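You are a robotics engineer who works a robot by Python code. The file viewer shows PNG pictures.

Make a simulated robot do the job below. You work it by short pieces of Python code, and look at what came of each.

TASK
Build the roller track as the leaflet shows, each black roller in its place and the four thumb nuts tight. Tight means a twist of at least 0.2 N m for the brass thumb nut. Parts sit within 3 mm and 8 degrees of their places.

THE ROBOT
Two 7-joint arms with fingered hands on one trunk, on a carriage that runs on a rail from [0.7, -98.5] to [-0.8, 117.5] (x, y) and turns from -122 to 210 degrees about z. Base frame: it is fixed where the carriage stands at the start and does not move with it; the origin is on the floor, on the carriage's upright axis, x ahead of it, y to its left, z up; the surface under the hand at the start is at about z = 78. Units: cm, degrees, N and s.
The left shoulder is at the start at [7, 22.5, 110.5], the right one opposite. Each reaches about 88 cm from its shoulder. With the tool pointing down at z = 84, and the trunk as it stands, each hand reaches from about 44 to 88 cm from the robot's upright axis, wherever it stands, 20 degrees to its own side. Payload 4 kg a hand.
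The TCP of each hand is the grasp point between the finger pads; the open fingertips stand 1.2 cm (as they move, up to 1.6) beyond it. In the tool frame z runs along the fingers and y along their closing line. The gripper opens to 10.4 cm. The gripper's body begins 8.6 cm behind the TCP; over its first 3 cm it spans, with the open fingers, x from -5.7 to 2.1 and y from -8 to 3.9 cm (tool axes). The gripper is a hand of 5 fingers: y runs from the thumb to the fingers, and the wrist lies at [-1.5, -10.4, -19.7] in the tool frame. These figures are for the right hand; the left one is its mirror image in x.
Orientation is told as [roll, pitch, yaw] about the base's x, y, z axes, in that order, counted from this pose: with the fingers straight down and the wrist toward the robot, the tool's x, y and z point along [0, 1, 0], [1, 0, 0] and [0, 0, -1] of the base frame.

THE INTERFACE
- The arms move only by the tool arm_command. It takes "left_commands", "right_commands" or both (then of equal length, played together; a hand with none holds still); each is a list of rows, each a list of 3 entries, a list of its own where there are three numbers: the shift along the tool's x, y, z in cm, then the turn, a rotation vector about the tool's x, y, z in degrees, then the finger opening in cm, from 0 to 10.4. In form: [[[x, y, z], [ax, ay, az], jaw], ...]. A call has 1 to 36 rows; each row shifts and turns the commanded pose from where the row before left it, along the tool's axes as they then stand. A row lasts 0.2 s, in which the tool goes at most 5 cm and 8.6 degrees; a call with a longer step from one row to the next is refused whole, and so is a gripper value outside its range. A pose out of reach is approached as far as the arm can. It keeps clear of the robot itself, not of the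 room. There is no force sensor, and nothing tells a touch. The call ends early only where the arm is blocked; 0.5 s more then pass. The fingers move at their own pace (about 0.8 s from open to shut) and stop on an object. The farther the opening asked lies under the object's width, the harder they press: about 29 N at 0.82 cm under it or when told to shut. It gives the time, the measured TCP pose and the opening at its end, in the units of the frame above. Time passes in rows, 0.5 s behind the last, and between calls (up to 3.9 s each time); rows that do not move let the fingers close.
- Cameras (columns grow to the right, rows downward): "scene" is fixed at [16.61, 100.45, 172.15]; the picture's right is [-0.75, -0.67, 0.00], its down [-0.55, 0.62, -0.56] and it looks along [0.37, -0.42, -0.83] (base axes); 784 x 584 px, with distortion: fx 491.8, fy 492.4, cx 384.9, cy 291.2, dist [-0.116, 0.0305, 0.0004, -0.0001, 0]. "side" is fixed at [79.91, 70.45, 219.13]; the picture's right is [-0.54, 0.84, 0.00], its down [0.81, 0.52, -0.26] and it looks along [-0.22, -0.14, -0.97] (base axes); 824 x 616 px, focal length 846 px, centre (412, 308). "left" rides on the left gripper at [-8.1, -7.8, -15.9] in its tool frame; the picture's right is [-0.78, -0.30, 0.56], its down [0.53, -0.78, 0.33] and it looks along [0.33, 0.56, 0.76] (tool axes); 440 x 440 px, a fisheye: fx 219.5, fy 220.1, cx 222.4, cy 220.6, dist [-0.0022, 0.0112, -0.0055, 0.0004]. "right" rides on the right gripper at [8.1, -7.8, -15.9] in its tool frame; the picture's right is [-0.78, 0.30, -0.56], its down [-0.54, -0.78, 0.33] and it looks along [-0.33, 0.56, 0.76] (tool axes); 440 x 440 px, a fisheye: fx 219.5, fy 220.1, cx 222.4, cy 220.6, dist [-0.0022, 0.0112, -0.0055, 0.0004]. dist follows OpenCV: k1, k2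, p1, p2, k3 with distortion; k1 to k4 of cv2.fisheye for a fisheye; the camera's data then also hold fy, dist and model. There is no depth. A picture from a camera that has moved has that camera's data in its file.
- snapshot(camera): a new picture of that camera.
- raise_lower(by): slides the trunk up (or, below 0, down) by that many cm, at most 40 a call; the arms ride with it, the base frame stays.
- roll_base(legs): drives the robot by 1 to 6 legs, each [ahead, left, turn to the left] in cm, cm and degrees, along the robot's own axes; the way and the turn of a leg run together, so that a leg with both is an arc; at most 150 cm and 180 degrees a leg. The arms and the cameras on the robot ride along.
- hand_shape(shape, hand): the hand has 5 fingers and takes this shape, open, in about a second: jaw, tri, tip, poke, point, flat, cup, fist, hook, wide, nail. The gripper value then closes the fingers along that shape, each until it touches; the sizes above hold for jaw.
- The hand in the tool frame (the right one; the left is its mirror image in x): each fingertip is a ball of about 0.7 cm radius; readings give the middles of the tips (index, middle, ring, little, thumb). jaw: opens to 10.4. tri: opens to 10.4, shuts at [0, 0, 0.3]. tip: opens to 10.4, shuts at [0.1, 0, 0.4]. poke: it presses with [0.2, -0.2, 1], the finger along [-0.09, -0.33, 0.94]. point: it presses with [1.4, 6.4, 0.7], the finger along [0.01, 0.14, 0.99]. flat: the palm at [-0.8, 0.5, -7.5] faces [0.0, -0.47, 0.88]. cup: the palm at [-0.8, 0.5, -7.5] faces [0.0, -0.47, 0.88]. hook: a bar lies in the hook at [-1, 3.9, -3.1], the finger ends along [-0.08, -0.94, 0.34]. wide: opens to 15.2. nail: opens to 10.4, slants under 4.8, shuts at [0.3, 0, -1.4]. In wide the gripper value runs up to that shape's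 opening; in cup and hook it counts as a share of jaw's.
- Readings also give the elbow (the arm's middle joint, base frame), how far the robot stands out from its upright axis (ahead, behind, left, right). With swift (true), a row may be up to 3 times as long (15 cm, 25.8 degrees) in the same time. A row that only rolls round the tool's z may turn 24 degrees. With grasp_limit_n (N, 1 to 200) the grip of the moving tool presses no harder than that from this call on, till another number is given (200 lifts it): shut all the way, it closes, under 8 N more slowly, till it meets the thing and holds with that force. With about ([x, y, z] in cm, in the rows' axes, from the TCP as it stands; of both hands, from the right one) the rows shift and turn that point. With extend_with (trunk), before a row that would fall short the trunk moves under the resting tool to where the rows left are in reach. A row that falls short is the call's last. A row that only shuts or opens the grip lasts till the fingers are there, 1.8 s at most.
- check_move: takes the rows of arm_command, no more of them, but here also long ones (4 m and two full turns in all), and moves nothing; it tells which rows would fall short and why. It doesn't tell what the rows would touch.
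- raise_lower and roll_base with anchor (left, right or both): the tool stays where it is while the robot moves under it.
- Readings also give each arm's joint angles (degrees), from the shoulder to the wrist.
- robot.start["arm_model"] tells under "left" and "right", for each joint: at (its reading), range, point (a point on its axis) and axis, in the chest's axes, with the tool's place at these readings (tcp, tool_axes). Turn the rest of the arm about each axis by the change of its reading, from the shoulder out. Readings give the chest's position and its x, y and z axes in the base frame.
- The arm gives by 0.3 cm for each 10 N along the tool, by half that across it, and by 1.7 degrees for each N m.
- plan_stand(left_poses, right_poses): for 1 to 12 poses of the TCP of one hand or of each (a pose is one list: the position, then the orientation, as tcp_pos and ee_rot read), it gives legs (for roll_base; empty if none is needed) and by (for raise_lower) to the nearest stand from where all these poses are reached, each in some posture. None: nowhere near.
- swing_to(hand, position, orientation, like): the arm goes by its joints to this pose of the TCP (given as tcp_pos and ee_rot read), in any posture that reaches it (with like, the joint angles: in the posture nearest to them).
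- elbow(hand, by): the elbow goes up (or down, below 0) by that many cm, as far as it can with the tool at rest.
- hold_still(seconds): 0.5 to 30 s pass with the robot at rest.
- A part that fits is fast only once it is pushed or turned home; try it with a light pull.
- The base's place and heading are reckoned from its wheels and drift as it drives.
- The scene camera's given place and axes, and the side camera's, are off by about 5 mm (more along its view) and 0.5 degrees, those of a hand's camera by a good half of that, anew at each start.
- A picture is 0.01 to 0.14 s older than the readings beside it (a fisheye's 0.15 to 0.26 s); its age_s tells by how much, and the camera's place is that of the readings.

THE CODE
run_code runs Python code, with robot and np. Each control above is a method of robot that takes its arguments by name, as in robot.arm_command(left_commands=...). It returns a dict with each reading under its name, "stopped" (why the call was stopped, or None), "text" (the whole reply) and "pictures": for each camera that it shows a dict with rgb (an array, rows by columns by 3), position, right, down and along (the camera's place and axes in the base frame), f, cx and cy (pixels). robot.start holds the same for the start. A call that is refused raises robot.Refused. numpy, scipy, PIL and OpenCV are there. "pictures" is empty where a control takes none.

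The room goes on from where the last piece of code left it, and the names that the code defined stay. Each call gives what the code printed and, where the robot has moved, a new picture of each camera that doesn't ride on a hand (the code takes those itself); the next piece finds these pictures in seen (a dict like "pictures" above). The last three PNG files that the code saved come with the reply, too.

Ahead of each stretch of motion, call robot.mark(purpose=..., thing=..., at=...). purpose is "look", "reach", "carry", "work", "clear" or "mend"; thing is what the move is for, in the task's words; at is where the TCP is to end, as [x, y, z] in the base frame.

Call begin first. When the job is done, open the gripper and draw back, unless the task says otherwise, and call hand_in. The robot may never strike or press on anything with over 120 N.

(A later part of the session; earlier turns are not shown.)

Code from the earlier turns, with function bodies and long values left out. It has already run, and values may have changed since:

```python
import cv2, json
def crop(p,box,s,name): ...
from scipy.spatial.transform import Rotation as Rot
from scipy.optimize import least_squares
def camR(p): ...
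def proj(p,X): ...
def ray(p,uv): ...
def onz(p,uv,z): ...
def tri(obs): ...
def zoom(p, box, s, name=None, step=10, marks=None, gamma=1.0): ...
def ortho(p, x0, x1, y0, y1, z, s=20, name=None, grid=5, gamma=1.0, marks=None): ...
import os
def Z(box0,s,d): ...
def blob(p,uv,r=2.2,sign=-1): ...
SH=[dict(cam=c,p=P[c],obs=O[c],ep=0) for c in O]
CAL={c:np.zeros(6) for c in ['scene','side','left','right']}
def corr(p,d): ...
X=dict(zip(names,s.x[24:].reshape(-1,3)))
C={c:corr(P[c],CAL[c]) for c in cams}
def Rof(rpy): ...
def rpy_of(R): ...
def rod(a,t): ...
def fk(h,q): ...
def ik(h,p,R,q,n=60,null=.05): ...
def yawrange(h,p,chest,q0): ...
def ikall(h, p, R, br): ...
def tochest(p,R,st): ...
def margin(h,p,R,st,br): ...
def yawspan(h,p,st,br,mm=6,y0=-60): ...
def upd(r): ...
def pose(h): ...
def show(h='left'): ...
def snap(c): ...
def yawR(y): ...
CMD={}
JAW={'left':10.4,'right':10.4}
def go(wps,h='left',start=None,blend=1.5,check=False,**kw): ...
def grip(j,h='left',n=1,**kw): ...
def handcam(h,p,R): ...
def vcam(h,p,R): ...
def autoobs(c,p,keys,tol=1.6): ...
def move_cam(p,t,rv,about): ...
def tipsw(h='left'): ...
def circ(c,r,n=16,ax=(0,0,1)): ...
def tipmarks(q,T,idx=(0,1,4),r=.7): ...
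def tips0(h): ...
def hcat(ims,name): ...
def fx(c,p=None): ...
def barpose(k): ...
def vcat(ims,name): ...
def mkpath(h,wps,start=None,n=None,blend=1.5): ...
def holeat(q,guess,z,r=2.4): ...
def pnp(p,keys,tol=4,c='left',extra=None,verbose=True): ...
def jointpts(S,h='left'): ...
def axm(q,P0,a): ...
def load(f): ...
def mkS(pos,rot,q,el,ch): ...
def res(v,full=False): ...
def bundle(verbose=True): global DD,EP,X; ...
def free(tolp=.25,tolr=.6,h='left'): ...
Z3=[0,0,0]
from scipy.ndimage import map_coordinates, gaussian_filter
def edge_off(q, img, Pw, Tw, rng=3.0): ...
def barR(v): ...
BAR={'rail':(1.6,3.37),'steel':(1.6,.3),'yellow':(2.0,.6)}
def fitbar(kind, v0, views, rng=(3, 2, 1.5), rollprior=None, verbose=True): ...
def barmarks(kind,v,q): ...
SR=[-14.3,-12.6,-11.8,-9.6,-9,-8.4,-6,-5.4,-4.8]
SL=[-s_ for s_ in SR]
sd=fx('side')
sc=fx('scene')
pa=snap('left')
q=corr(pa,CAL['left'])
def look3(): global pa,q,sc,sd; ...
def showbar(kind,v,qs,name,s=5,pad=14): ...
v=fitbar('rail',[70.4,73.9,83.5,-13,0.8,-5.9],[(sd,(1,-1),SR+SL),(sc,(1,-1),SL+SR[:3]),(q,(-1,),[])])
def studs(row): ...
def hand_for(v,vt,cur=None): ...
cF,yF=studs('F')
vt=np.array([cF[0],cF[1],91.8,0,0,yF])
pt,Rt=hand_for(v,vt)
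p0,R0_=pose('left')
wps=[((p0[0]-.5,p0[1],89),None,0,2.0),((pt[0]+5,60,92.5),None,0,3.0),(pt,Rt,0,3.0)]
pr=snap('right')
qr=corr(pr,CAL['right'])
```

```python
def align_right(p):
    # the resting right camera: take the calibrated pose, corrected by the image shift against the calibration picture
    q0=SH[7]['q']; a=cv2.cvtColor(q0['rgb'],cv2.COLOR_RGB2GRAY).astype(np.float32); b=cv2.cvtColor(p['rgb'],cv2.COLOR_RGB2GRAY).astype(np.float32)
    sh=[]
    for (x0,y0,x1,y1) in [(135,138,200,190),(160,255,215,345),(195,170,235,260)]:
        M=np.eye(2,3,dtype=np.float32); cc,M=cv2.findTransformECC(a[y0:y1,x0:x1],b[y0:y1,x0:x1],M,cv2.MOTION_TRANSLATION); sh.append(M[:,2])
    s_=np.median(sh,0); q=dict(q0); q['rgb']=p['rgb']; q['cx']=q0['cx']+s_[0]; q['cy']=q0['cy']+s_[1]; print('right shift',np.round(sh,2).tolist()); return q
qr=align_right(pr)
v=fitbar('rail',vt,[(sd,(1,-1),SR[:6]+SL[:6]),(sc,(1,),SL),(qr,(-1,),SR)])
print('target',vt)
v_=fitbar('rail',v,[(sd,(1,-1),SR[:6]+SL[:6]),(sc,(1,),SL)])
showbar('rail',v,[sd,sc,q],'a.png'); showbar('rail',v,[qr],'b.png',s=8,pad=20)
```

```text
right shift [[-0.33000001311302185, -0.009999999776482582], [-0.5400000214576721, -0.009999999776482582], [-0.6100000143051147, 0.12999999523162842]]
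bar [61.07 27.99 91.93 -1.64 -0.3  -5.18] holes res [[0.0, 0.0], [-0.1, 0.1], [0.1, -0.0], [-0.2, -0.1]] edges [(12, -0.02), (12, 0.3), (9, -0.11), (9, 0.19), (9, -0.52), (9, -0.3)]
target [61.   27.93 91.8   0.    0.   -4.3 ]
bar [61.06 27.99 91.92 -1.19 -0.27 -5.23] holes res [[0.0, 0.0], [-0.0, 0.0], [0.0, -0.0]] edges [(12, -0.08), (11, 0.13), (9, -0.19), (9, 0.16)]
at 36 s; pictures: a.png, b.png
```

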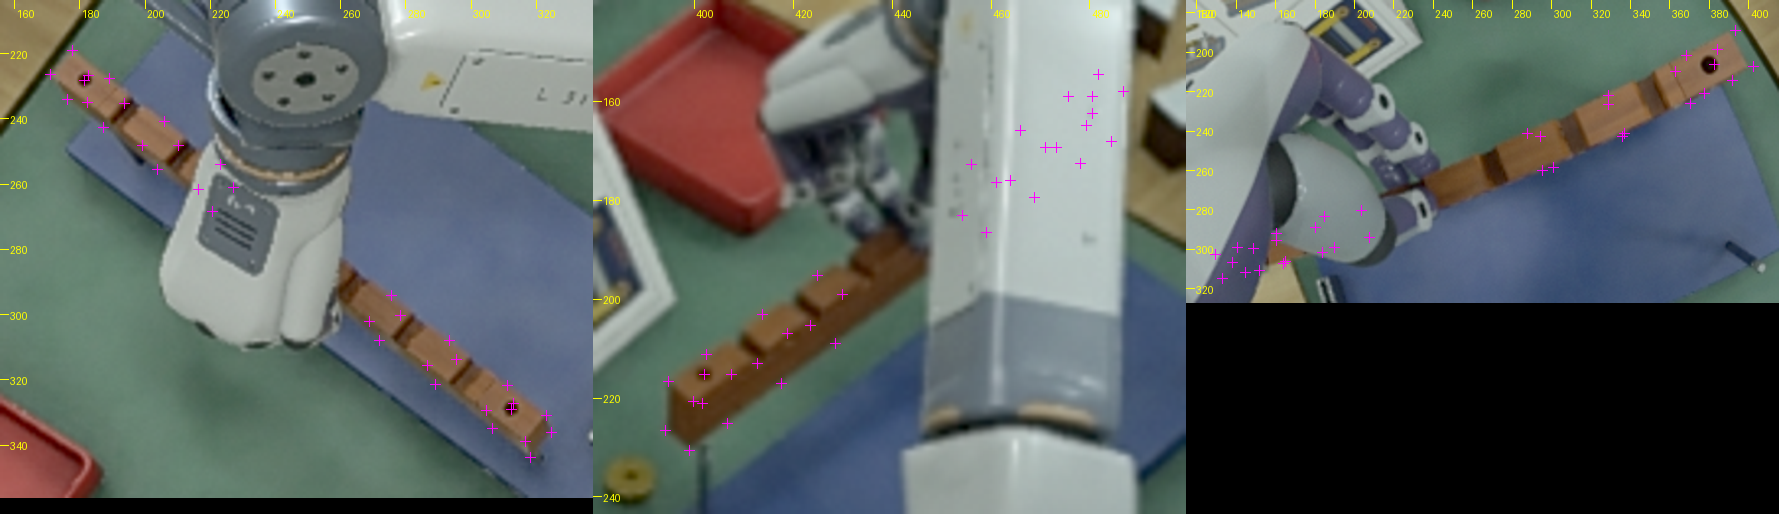

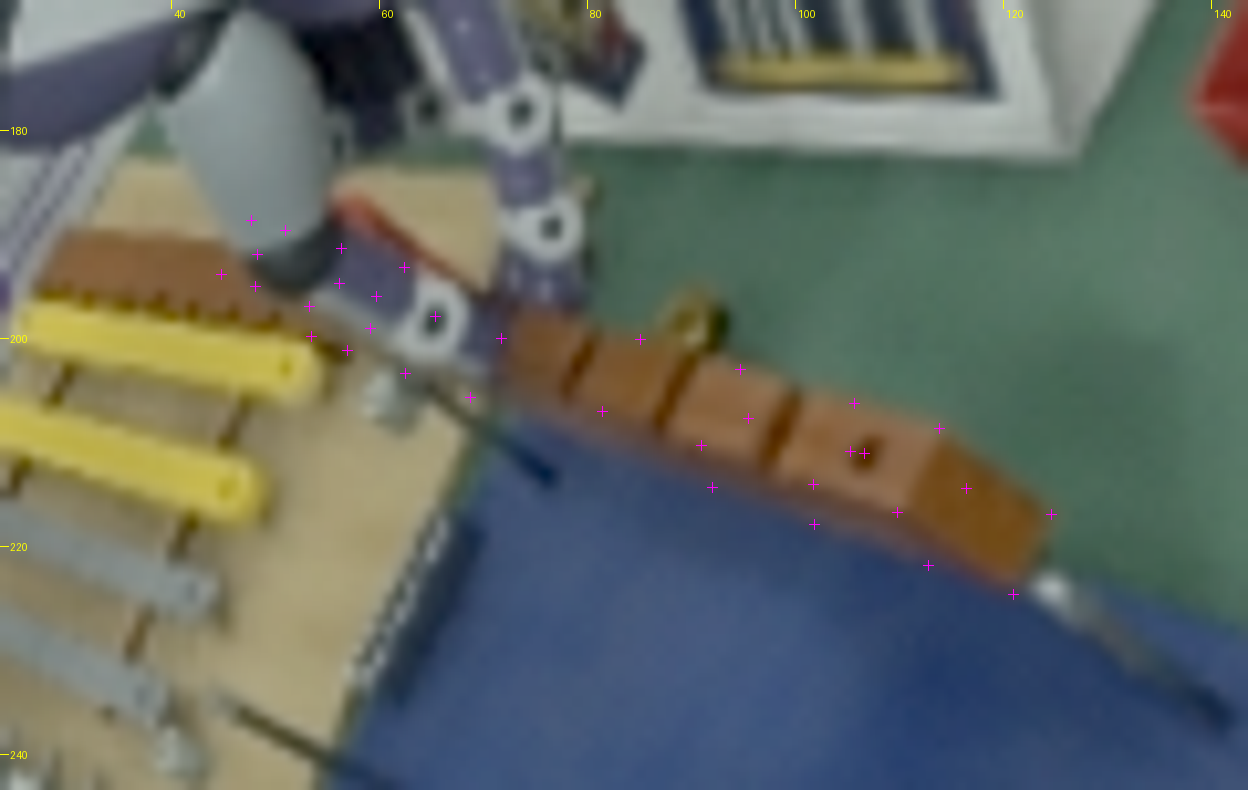

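```python
zoom(pa,(380,285,420,320),22,'a.png',step=5,gamma=.7,marks=proj(q,np.array([X['tNR']+[0,0,dz] for dz in (-7,-2,-1,-.5,0,.3,.6)])))
# stud axis lines: dark ridge centres across the shank in several pictures
def ridge(qc,P0,zs,w=3.5):
    g=cv2.cvtColor(qc['rgb'],cv2.COLOR_RGB2GRAY).astype(np.float32); img=qc['rgb'].astype(np.float32); out=[]
    for z in zs:
        Pw=np.array([P0[0],P0[1],z]); u=proj(qc,Pw); t=proj(qc,Pw+[0,0,.1])-u; t/=np.linalg.norm(t); n=np.array([-t[1],t[0]])
        s=np.arange(-w,w+.01,.25); pts=u+s[:,None]*n; pr_=np.stack([map_coordinates(img[...,c],[pts[:,1],pts[:,0]],order=1) for c in range(3)],-1)
        bg=np.linspace(pr_[:3].mean(0),pr_[-3:].mean(0),len(s))
        if np.linalg.norm(bg[0]-bg[-1])>14: continue
        d=np.clip((bg-pr_)[:,2],0,None); d=np.clip(d-.3*d.max(),0,None)
        if d.max()<8: continue
        out.append((z,u+n*(d*s).sum()/d.sum(),n))
    return out
sc1=dict(C['scene']); sc1['rgb']=load('027_scene.png')
vs=[C['side'],sc1,SH[2]['q'],SH[3]['q'],SH[4]['q'],SH[5]['q'],SH[7]['q']]; nm=['side','scene','l0','r0','l1','r1','r2']
SGN={'NL':(-5,13.5),'FL':(5,13.5),'NR':(-5,-13.5),'FR':(5,-13.5)}
OB=[(i,k,z,u,n) for i,qc in enumerate(vs) for k in SGN if 8<proj(qc,X['f'+k]).min() and proj(qc,X['f'+k])[0]<qc['rgb'].shape[1]-8 for z,u,n in ridge(qc,X['f'+k],np.arange(80.8,85,.6))]
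def studxy(b,k): return b[:2]+rod([0,0,1],np.radians(b[2]))[:2,:2]@SGN[k]
def res(b): return np.array([(proj(vs[i],np.r_[studxy(b,k),z])-u)@n/.3 for i,k,z,u,n in OB])
s=least_squares(res,[56.03,28.29,-4.35],loss='soft_l1'); BASE=s.x; print(BASE,{k:studxy(BASE,k).round(2) for k in SGN})
r_=res(BASE)*.3
for i in range(len(vs)): print(nm[i],{k:round(float(np.median([r for r,o in zip(r_,OB) if o[0]==i and o[1]==k])),2) for k in SGN if any(o[0]==i and o[1]==k for o in OB)})
```

```text
[56.03 28.3  -4.38] {'NL': array([52.08, 42.15]), 'FL': array([62.05, 41.38]), 'NR': array([50.02, 15.22]), 'FR': array([59.99, 14.46])}
side {'NL': -0.03, 'FL': 0.13, 'NR': 0.02, 'FR': 0.02}
scene {'NL': -0.02, 'FL': -0.06, 'NR': -0.16, 'FR': -0.05}
l0 {'NL': 0.08, 'FL': -0.13, 'NR': 0.01, 'FR': 0.08}
r0 {'NL': -0.05, 'FL': 0.01, 'NR': -0.07, 'FR': 0.17}
l1 {'NL': 0.05, 'FL': 0.0, 'FR': 0.11}
r1 {'NL': 0.59, 'FL': -0.17, 'NR': 0.11, 'FR': 0.01}
r2 {'NL': 0.07, 'FL': -0.21, 'NR': 0.12, 'FR': -0.16}
at 36 s; pictures: a.png
```

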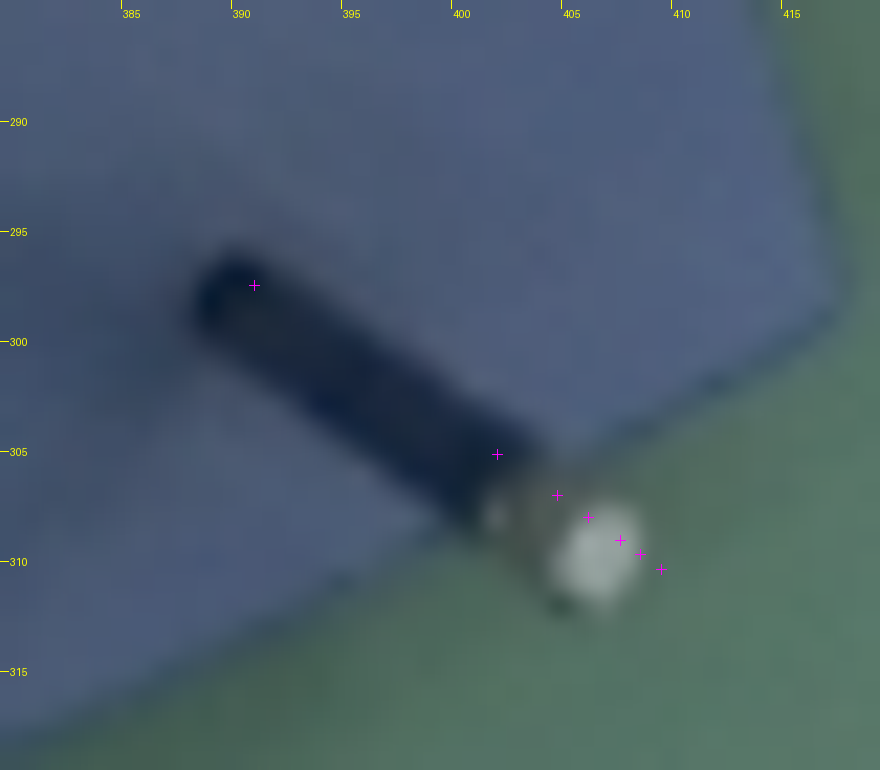

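```python
def rowtarget(row,z): 
    c=(studxy(BASE,row+'L')+studxy(BASE,row+'R'))/2; return np.array([c[0],c[1],z,0,0,BASE[2]])
def holeerr(kind,v,row):
    R=barR(v); H=BAR[kind][1]
    return {e:(np.r_[(v[:3]+R@[0,13.5*s_,-H])[:2]-studxy(BASE,row+e),(v[:3]+R@[0,13.5*s_,-H])[2]]).round(2) for e,s_ in (('L',1),('R',-1))}
v=(v+v_)/2; vt=rowtarget('F',90.62); pt,Rt=hand_for(v,vt)
go([(pt,Rt,0,.7,1)]+[(pt,Rt,0,1)]*4)
look3(); qr=align_right(snap('right'))
v=fitbar('rail',vt,[(sd,(1,-1),SR[:6]+SL[:6]),(sc,(1,),SL),(qr,(-1,),SR)]); print(vt,holeerr('rail',v,'F'))
```

```text
rows 5 err [-0.11 -0.09 -0.01] [-0.36 -0.09  0.06]
t 37.4 stopped None pos [62.02, 28.01, 90.44] rot [0.1, 13.9, 3.0] w 0.2 q [46.2, 13.4, -38.8, 85.4, 19.2, -100.6, 52.1] elbow [38.17, 52.97, 100.72] chest [-0.22, 33.21, 122.49]
  tips [[-0.83, 0.19, 0.4], [0.76, 0.42, 0.42], [2.53, -0.42, -6.63], [3.73, -0.62, -7.07], [-0.12, -1.41, 0.3]]
right shift [[-0.4300000071525574, -0.029999999329447746], [-0.5899999737739563, 0.009999999776482582], [-0.7099999785423279, 0.10999999940395355]]
bar [60.98 27.81 90.58  1.   -0.6  -3.94] holes res [[0.0, 0.0], [-0.0, 0.0], [0.1, -0.0], [-0.1, -0.0]] edges [(12, -0.04), (7, 0.25), (9, -0.2), (9, 0.09), (9, -0.1), (9, -0.11)]
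[61.02 27.92 90.62  0.    0.   -4.38] {'L': array([-0.21, -0.13, 87.07]), 'R': array([ 0.  , -0.15, 87.36])}
at 37 s; pictures: scene, side
```

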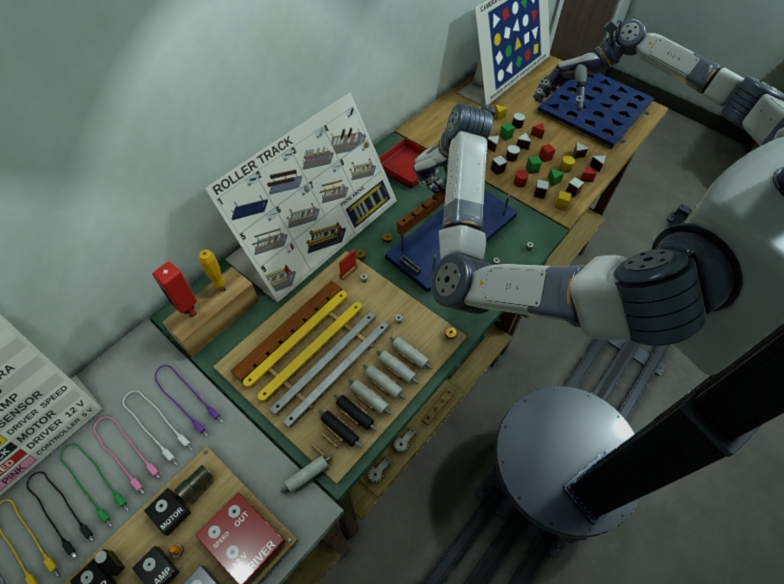

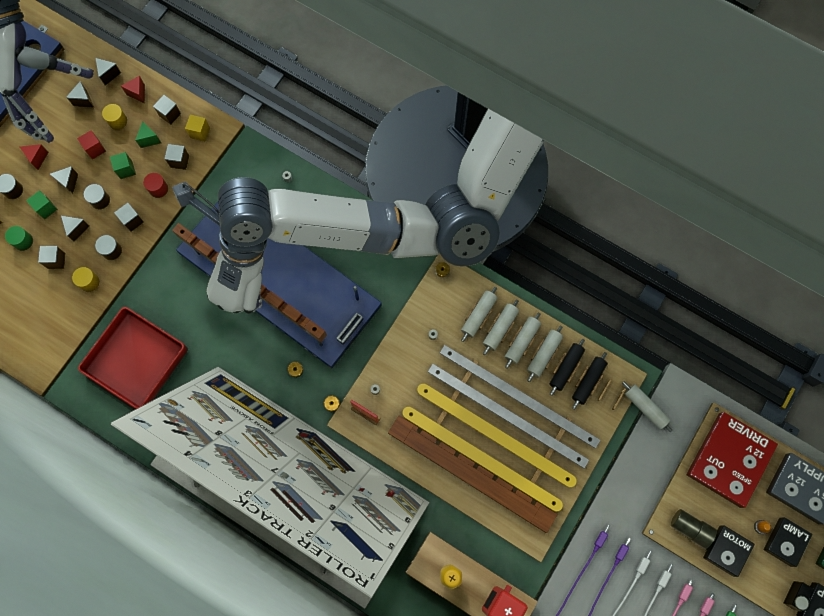

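```python
fl=[f for f in sorted(os.listdir('pics')) if f.endswith('left.png')][-4:]
for f in fl:
    im={'rgb':load(f)}; b=blob(im,blob(im,(380,205),6.5),5.5); print(f,b)
v_=fitbar('rail',v,[(sd,(1,-1),SR[:6]+SL[:6]),(sc,(1,),SL)]); print(holeerr('rail',v_,'F'))
showbar('rail',v,[sd,sc,qr],'a.png',s=7)
```

```text
087_left.png [379.08 198.56]
092_left.png [379.01 204.56]
099_left.png [380.1  206.61]
105_left.png [380.23 204.69]
bar [60.98 27.82 90.61  1.6  -0.64 -3.96] holes res [[0.0, 0.1], [-0.0, -0.0], [0.1, -0.1]] edges [(12, -0.07), (8, 0.09), (9, -0.25), (9, 0.13)]
{'L': array([-0.23, -0.12, 87.09]), 'R': array([-0.04, -0.13, 87.39])}
at 37 s; pictures: a.png
```

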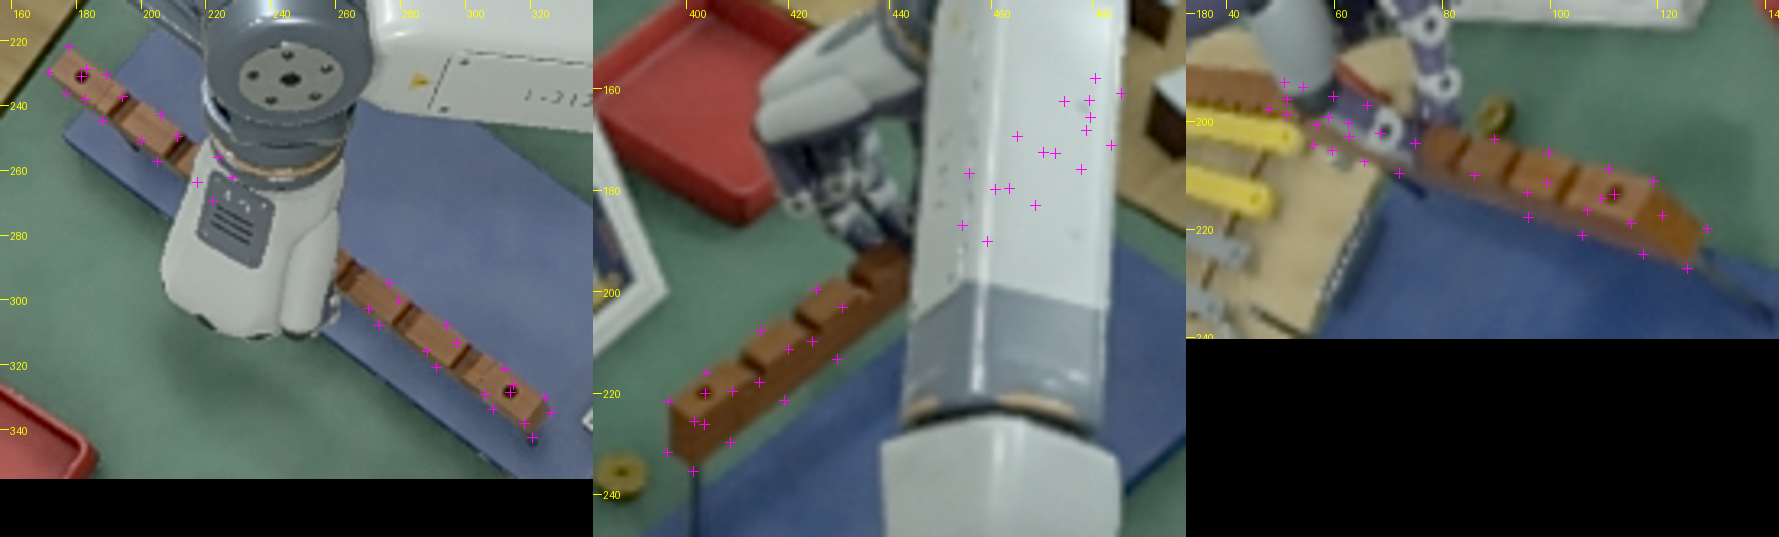

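```python
vm=(v+v_)/2; vm[3]=0.8
vt=rowtarget('F',90.6); pt,Rt=hand_for(vm,vt)
go([(pt,Rt,0,.3,.5),(pt,Rt,0,1),(pt,Rt,0,1),(pt,Rt,0,1),(pt-[0,0,1.1],Rt,0,.3)],blend=1)
look3(); qr=align_right(snap('right')); vt[2]-=1.1
v=fitbar('rail',vt,[(sd,(1,-1),SR[:6]+SL[:6]),(sc,(1,),SL),(qr,(-1,),SR)]); print(vt,holeerr('rail',v,'F'))
showbar('rail',v,[sd,sc,qr],'a.png',s=7); print(blob(pa,blob(pa,(380,205),6.5),5.5))
```

```text
rows 8 err [ 0.02  0.06 -0.04] [ 0.17 -0.22 -0.04]
t 39.3 stopped None pos [62.08, 28.17, 89.32] rot [0.8, 12.8, 2.7] w 0.23 q [45.3, 13.6, -39.6, 85.2, 18.0, -99.0, 51.9] elbow [37.93, 53.08, 100.19] chest [-0.22, 33.21, 122.48]
  tips [[-0.83, 0.19, 0.4], [0.94, 0.3, 0.35], [2.53, -0.42, -6.63], [3.73, -0.62, -7.07], [0.0, -1.4, 0.33]]
right shift [[-0.4000000059604645, -0.009999999776482582], [-0.5899999737739563, -0.009999999776482582], [-0.6700000166893005, 0.10000000149011612]]
bar [61.03 27.97 89.54 -0.3  -0.32 -4.24] holes res [[0.0, 0.0], [-0.3, 0.0], [0.1, -0.0], [-0.1, -0.1]] edges [(12, -0.0), (11, 0.27), (9, -0.11), (9, 0.13), (9, -0.33), (9, -0.18)]
[61.02 27.92 89.5   0.    0.   -4.38] {'L': array([-0.  ,  0.03, 86.09]), 'R': array([ 0.06,  0.02, 86.25])}
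[380.07 204.47]
at 39 s; pictures: scene, side, a.png
```

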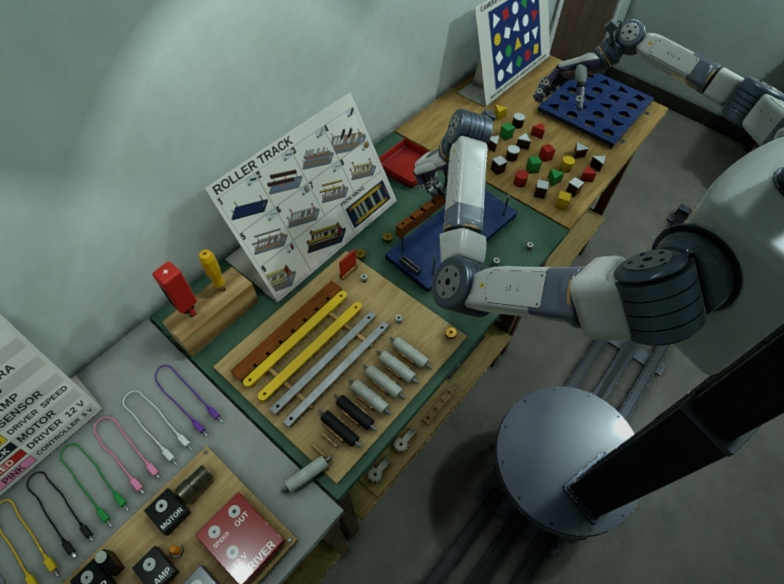

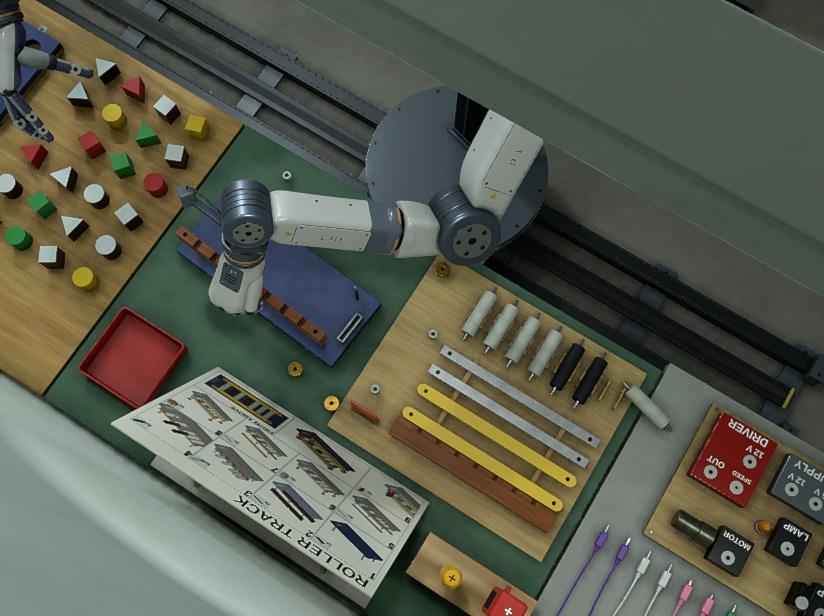

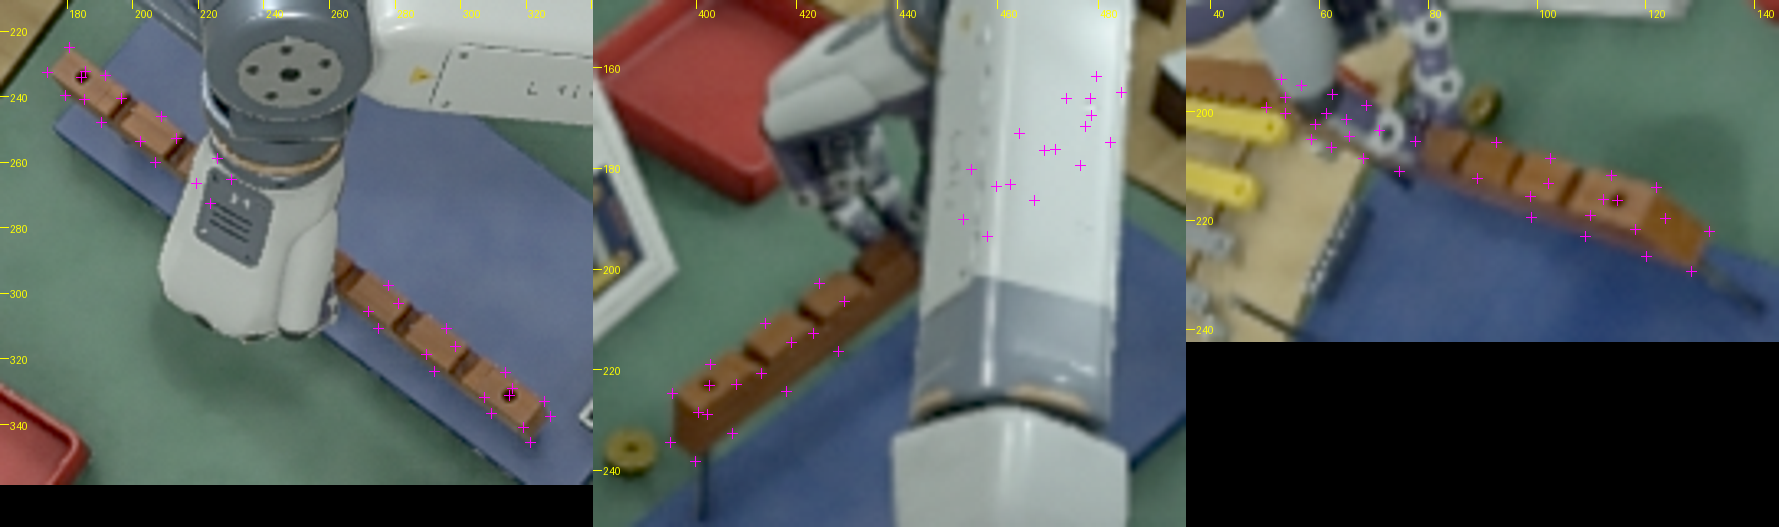

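```python
p1,R1=CMD['left']
go([(p1-[0,0,3.0],R1,0,.6)],start=CMD['left'],blend=1)
if free(.3,1.0):
    go([(p1-[0,0,6.35],R1,0,.6)],start=CMD['left'],blend=1)
look3(); qr=align_right(snap('right')); vt=rowtarget('F',83.2)
showbar('rail',vt,[sd,sc,qr],'a.png',s=7)
zoom(pa,(170,170,420,330),6,'b.png',gamma=.7,step=20)
```

```text
rows 6 err [-0.01  0.03  0.06] [ 0.17 -0.22 -0.04]
t 40.8 stopped None pos [62.05, 28.14, 86.42] rot [0.8, 12.8, 2.7] w 0.23 q [43.1, 13.5, -40.3, 82.9, 16.8, -95.1, 52.0] elbow [37.25, 53.25, 99.29] chest [-0.22, 33.2, 122.48]
  tips [[-0.82, 0.23, 0.37], [0.94, 0.3, 0.35], [2.53, -0.42, -6.63], [3.73, -0.62, -7.07], [-0.17, -1.41, 0.28]]
rows 7 err [ 0.23 -0.09  0.14] [ 0.17 -0.22  0.06]
t 42.5 stopped None pos [62.29, 28.02, 83.15] rot [0.8, 12.8, 2.8] w 0.06 q [41.2, 13.1, -41.0, 79.8, 15.4, -90.6, 52.2] elbow [36.15, 53.18, 98.72] chest [-0.4, 32.96, 122.62]
  tips [[-0.95, 0.12, 0.38], [0.86, 0.27, 0.4], [2.53, -0.42, -6.63], [3.73, -0.62, -7.07], [0.08, -1.42, 0.33]]
right shift [[-0.41999998688697815, -0.05000000074505806], [-0.6299999952316284, -0.05000000074505806], [-0.6899999976158142, 0.07999999821186066]]
at 42 s; pictures: scene, side, a.png, b.png
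```

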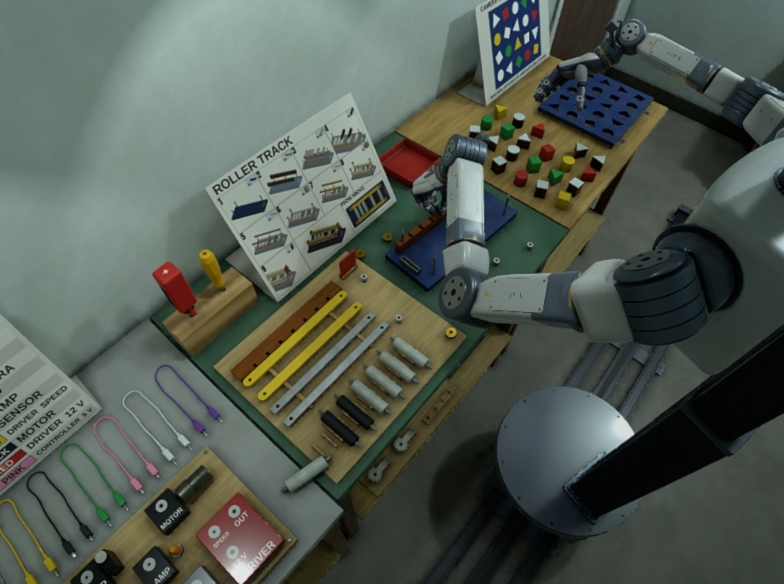

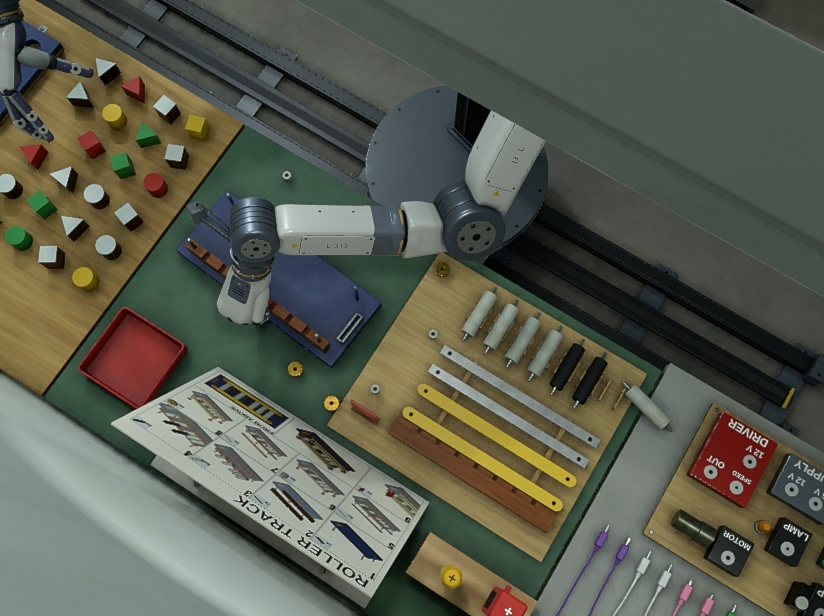

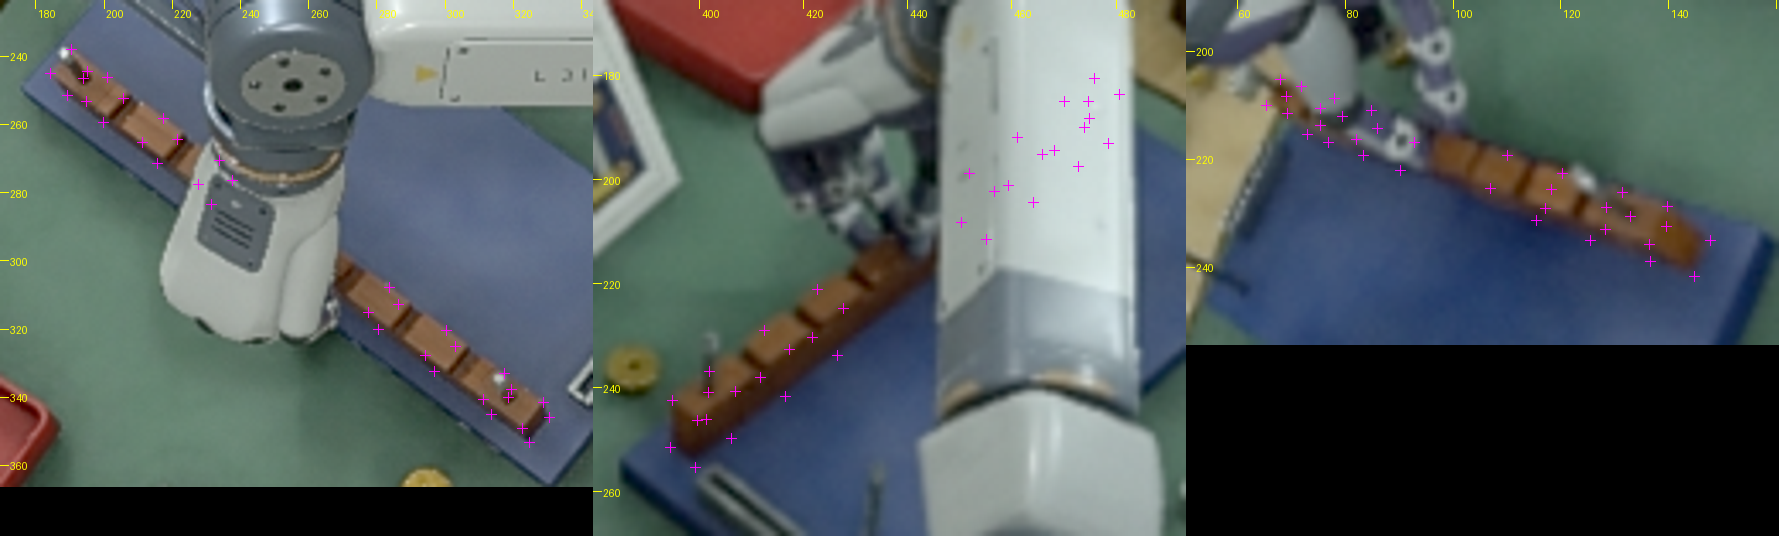

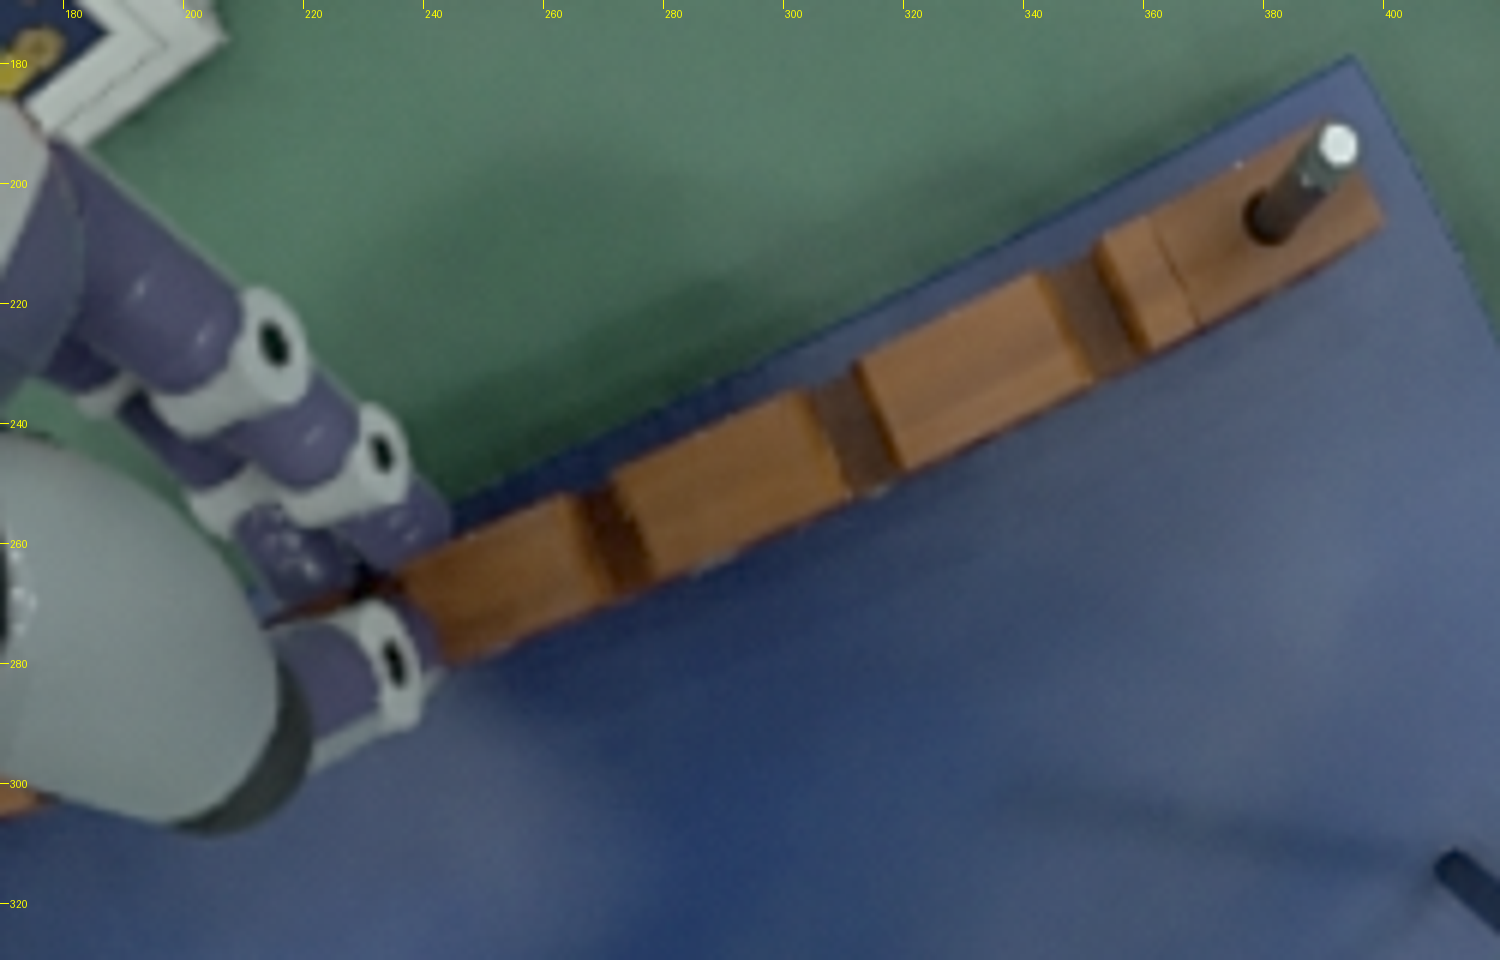

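```python
robot.mark(purpose='clear',thing='brown rail',at=[62.1,28.0,83.1])
upd(robot.arm_command(left_commands=[[Z3,Z3,2.0],[Z3,Z3,3.8],[Z3,Z3,3.8],[Z3,Z3,3.8]])); JAW['left']=3.8; show()
look3()
def basemarks(z=79.8):
    Rb=rod([0,0,1],np.radians(BASE[2])); return np.array([np.r_[studxy(BASE,k),zz] for k in SGN for zz in (86.87,)]+[X[k] for k in ('cNL','cNR','cFL','cFR')])
a=zoom(sd,(165,180,395,375),3.8,step=20,gamma=.7,marks=proj(sd,basemarks())); b=zoom(pa,(190,205,290,315),7,gamma=.7,step=20,marks=tipmarks(q,tipsw()))
hcat([a,b],'a.png')
```

```text
t 44.6 stopped None pos [62.19, 28.13, 83.02] rot [0.8, 12.8, 2.7] w 3.86 q [41.0, 13.1, -41.1, 79.8, 15.3, -90.4, 52.2] elbow [36.06, 53.36, 98.36] chest [-0.31, 33.07, 122.6]
  tips [[-0.92, 2.55, 0.37], [0.89, 2.59, 0.42], [2.53, -0.68, -5.52], [3.64, -0.87, -6.14], [0.01, -2.73, 0.34]]
at 45 s; pictures: scene, side, a.png
```

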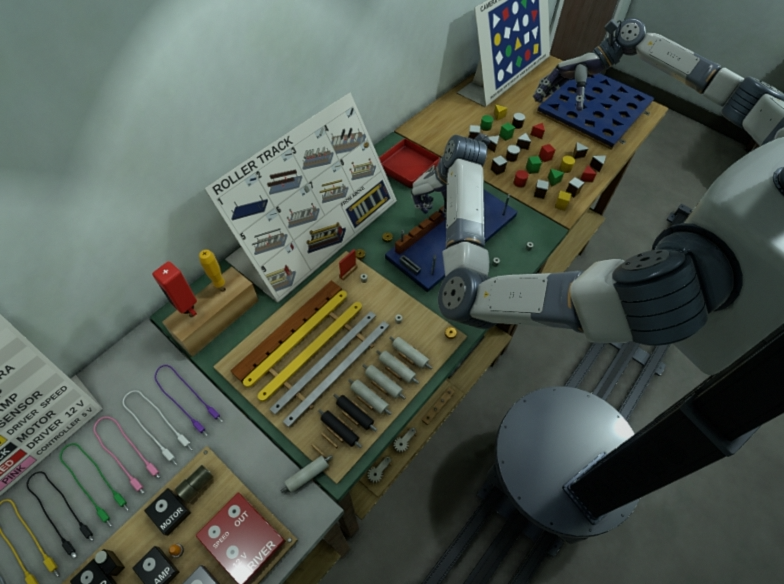

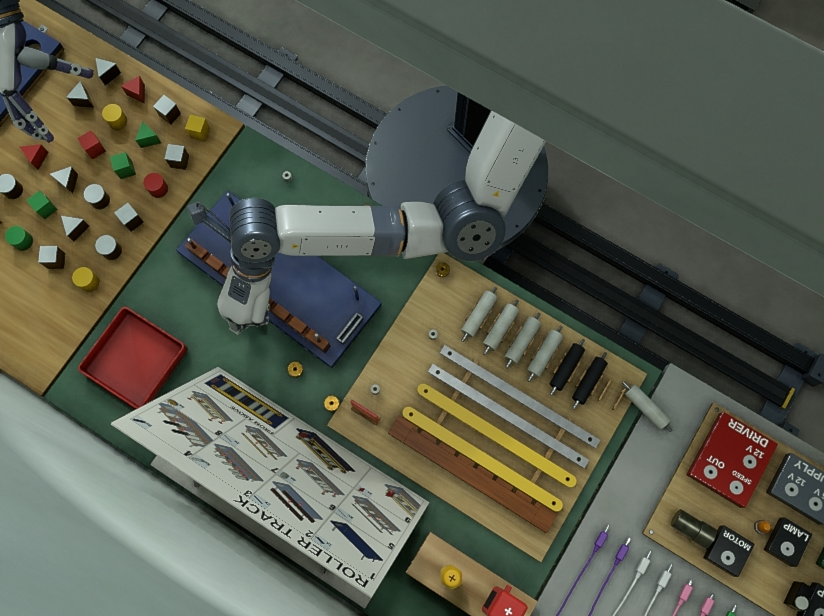

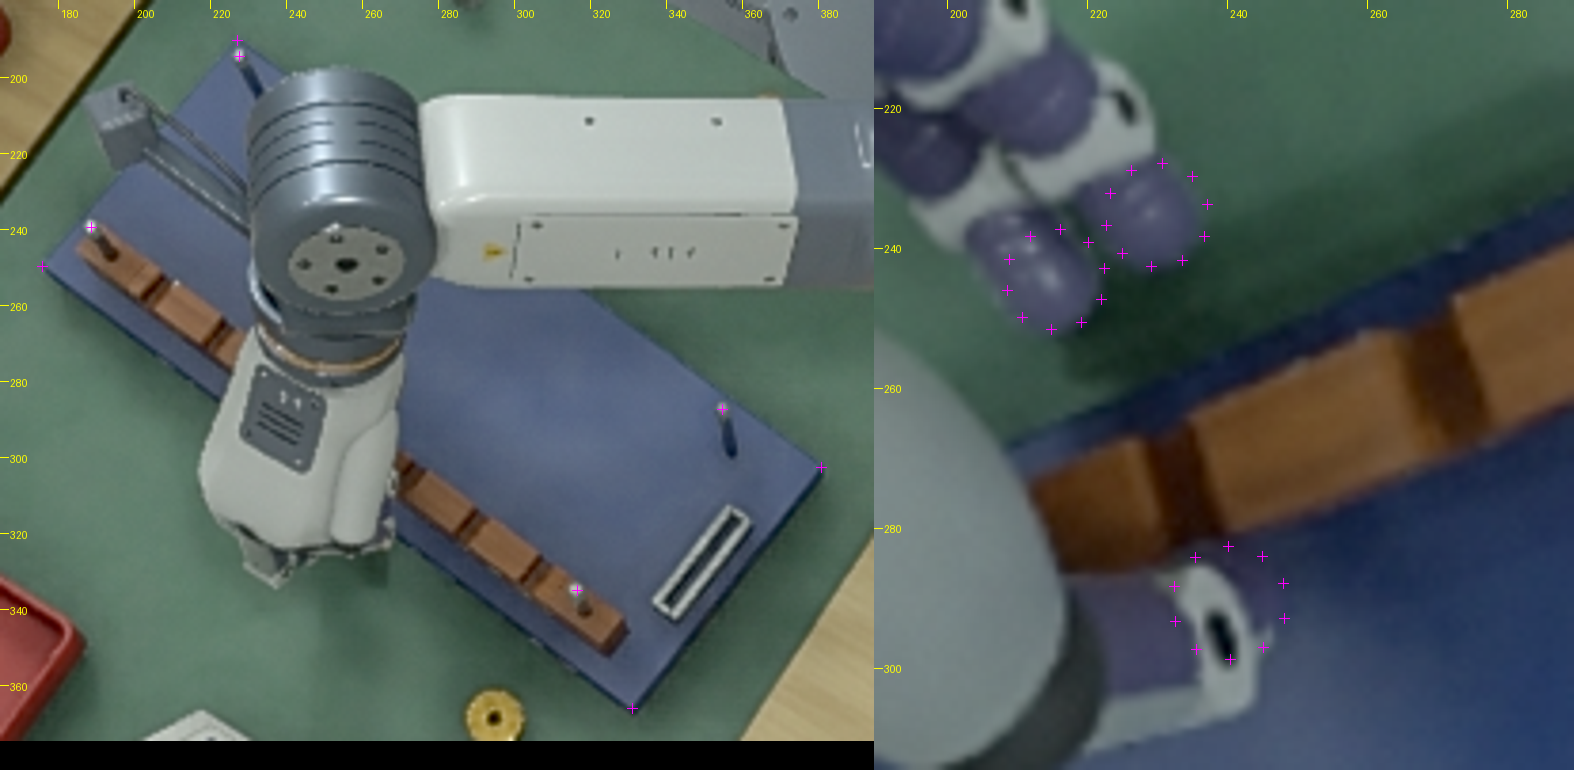

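```python
def longrows(poses,start=None,j=3.0):
    p,R=start if start is not None else pose('left'); rows=[]
    for p1,R1 in poses:
        rows.append([(R.T@(np.array(p1)-p)).tolist(),np.degrees(Rot.from_matrix(R.T@R1).as_rotvec()).tolist(),j]); p,R=np.array(p1,float),R1
    return rows
def rotw(ax,deg): return rod(np.array(ax,float)/np.linalg.norm(ax),np.radians(deg))
Ra=yawR(0.5); ax=np.array([1,0,-1.])
for sg in (1,-1):
    Rb=rotw([0,0,1],-4.9)@rotw(ax,180)@Ra
    ps=[((62,30,90),yawR(0)),((68.7,72.1,88),Ra),((68.7,72.1,80),Ra),((66,70,92),Ra),((58,58,103),Ra)]
    for k,f in enumerate((.25,.5,.75)): ps.append((np.array([58,58,103.])*(1-f)+np.array([51,34,99.])*f,rotw(ax,sg*180*f)@Ra))
    ps+=[((51,31,95),Rb),((51,30.4,90),Rb),((51,30.4,86),Rb),((46,30.8,86),Rb)]
    print(sg,robot.check_move(left_commands=longrows(ps))['text'])
# where the flat rail lies
vcat([ortho(sd,58,80,56,92,80.15,30,grid=1,gamma=.7),ortho(sc,58,80,56,92,80.15,30,grid=1,gamma=.7)],'a.png')
```

```text
1 every row is in reach
left fingertips at the last pose, as now bent (base frame): [[46.4, 31.6, 83.5], [46.3, 29.8, 83.5], [40.3, 28.7, 86.8], [39.5, 27.7, 87.0], [46.3, 30.7, 88.8]]
-1 left hand would fall short: row 9, 10, 11, 12 (row 9: the arm would meet the robot's body; short by 5.4 cm and 22.0 degrees; another posture of the arm reaches the last pose; with extend_with the robot looks for a place from which the rows are in reach)
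left fingertips at the last pose, as now bent (base frame): [[46.4, 31.6, 83.5], [46.3, 29.8, 83.5], [40.3, 28.7, 86.8], [39.5, 27.6, 87.0], [46.3, 30.7, 88.8]]
at 45 s; pictures: scene, side, a.png
```

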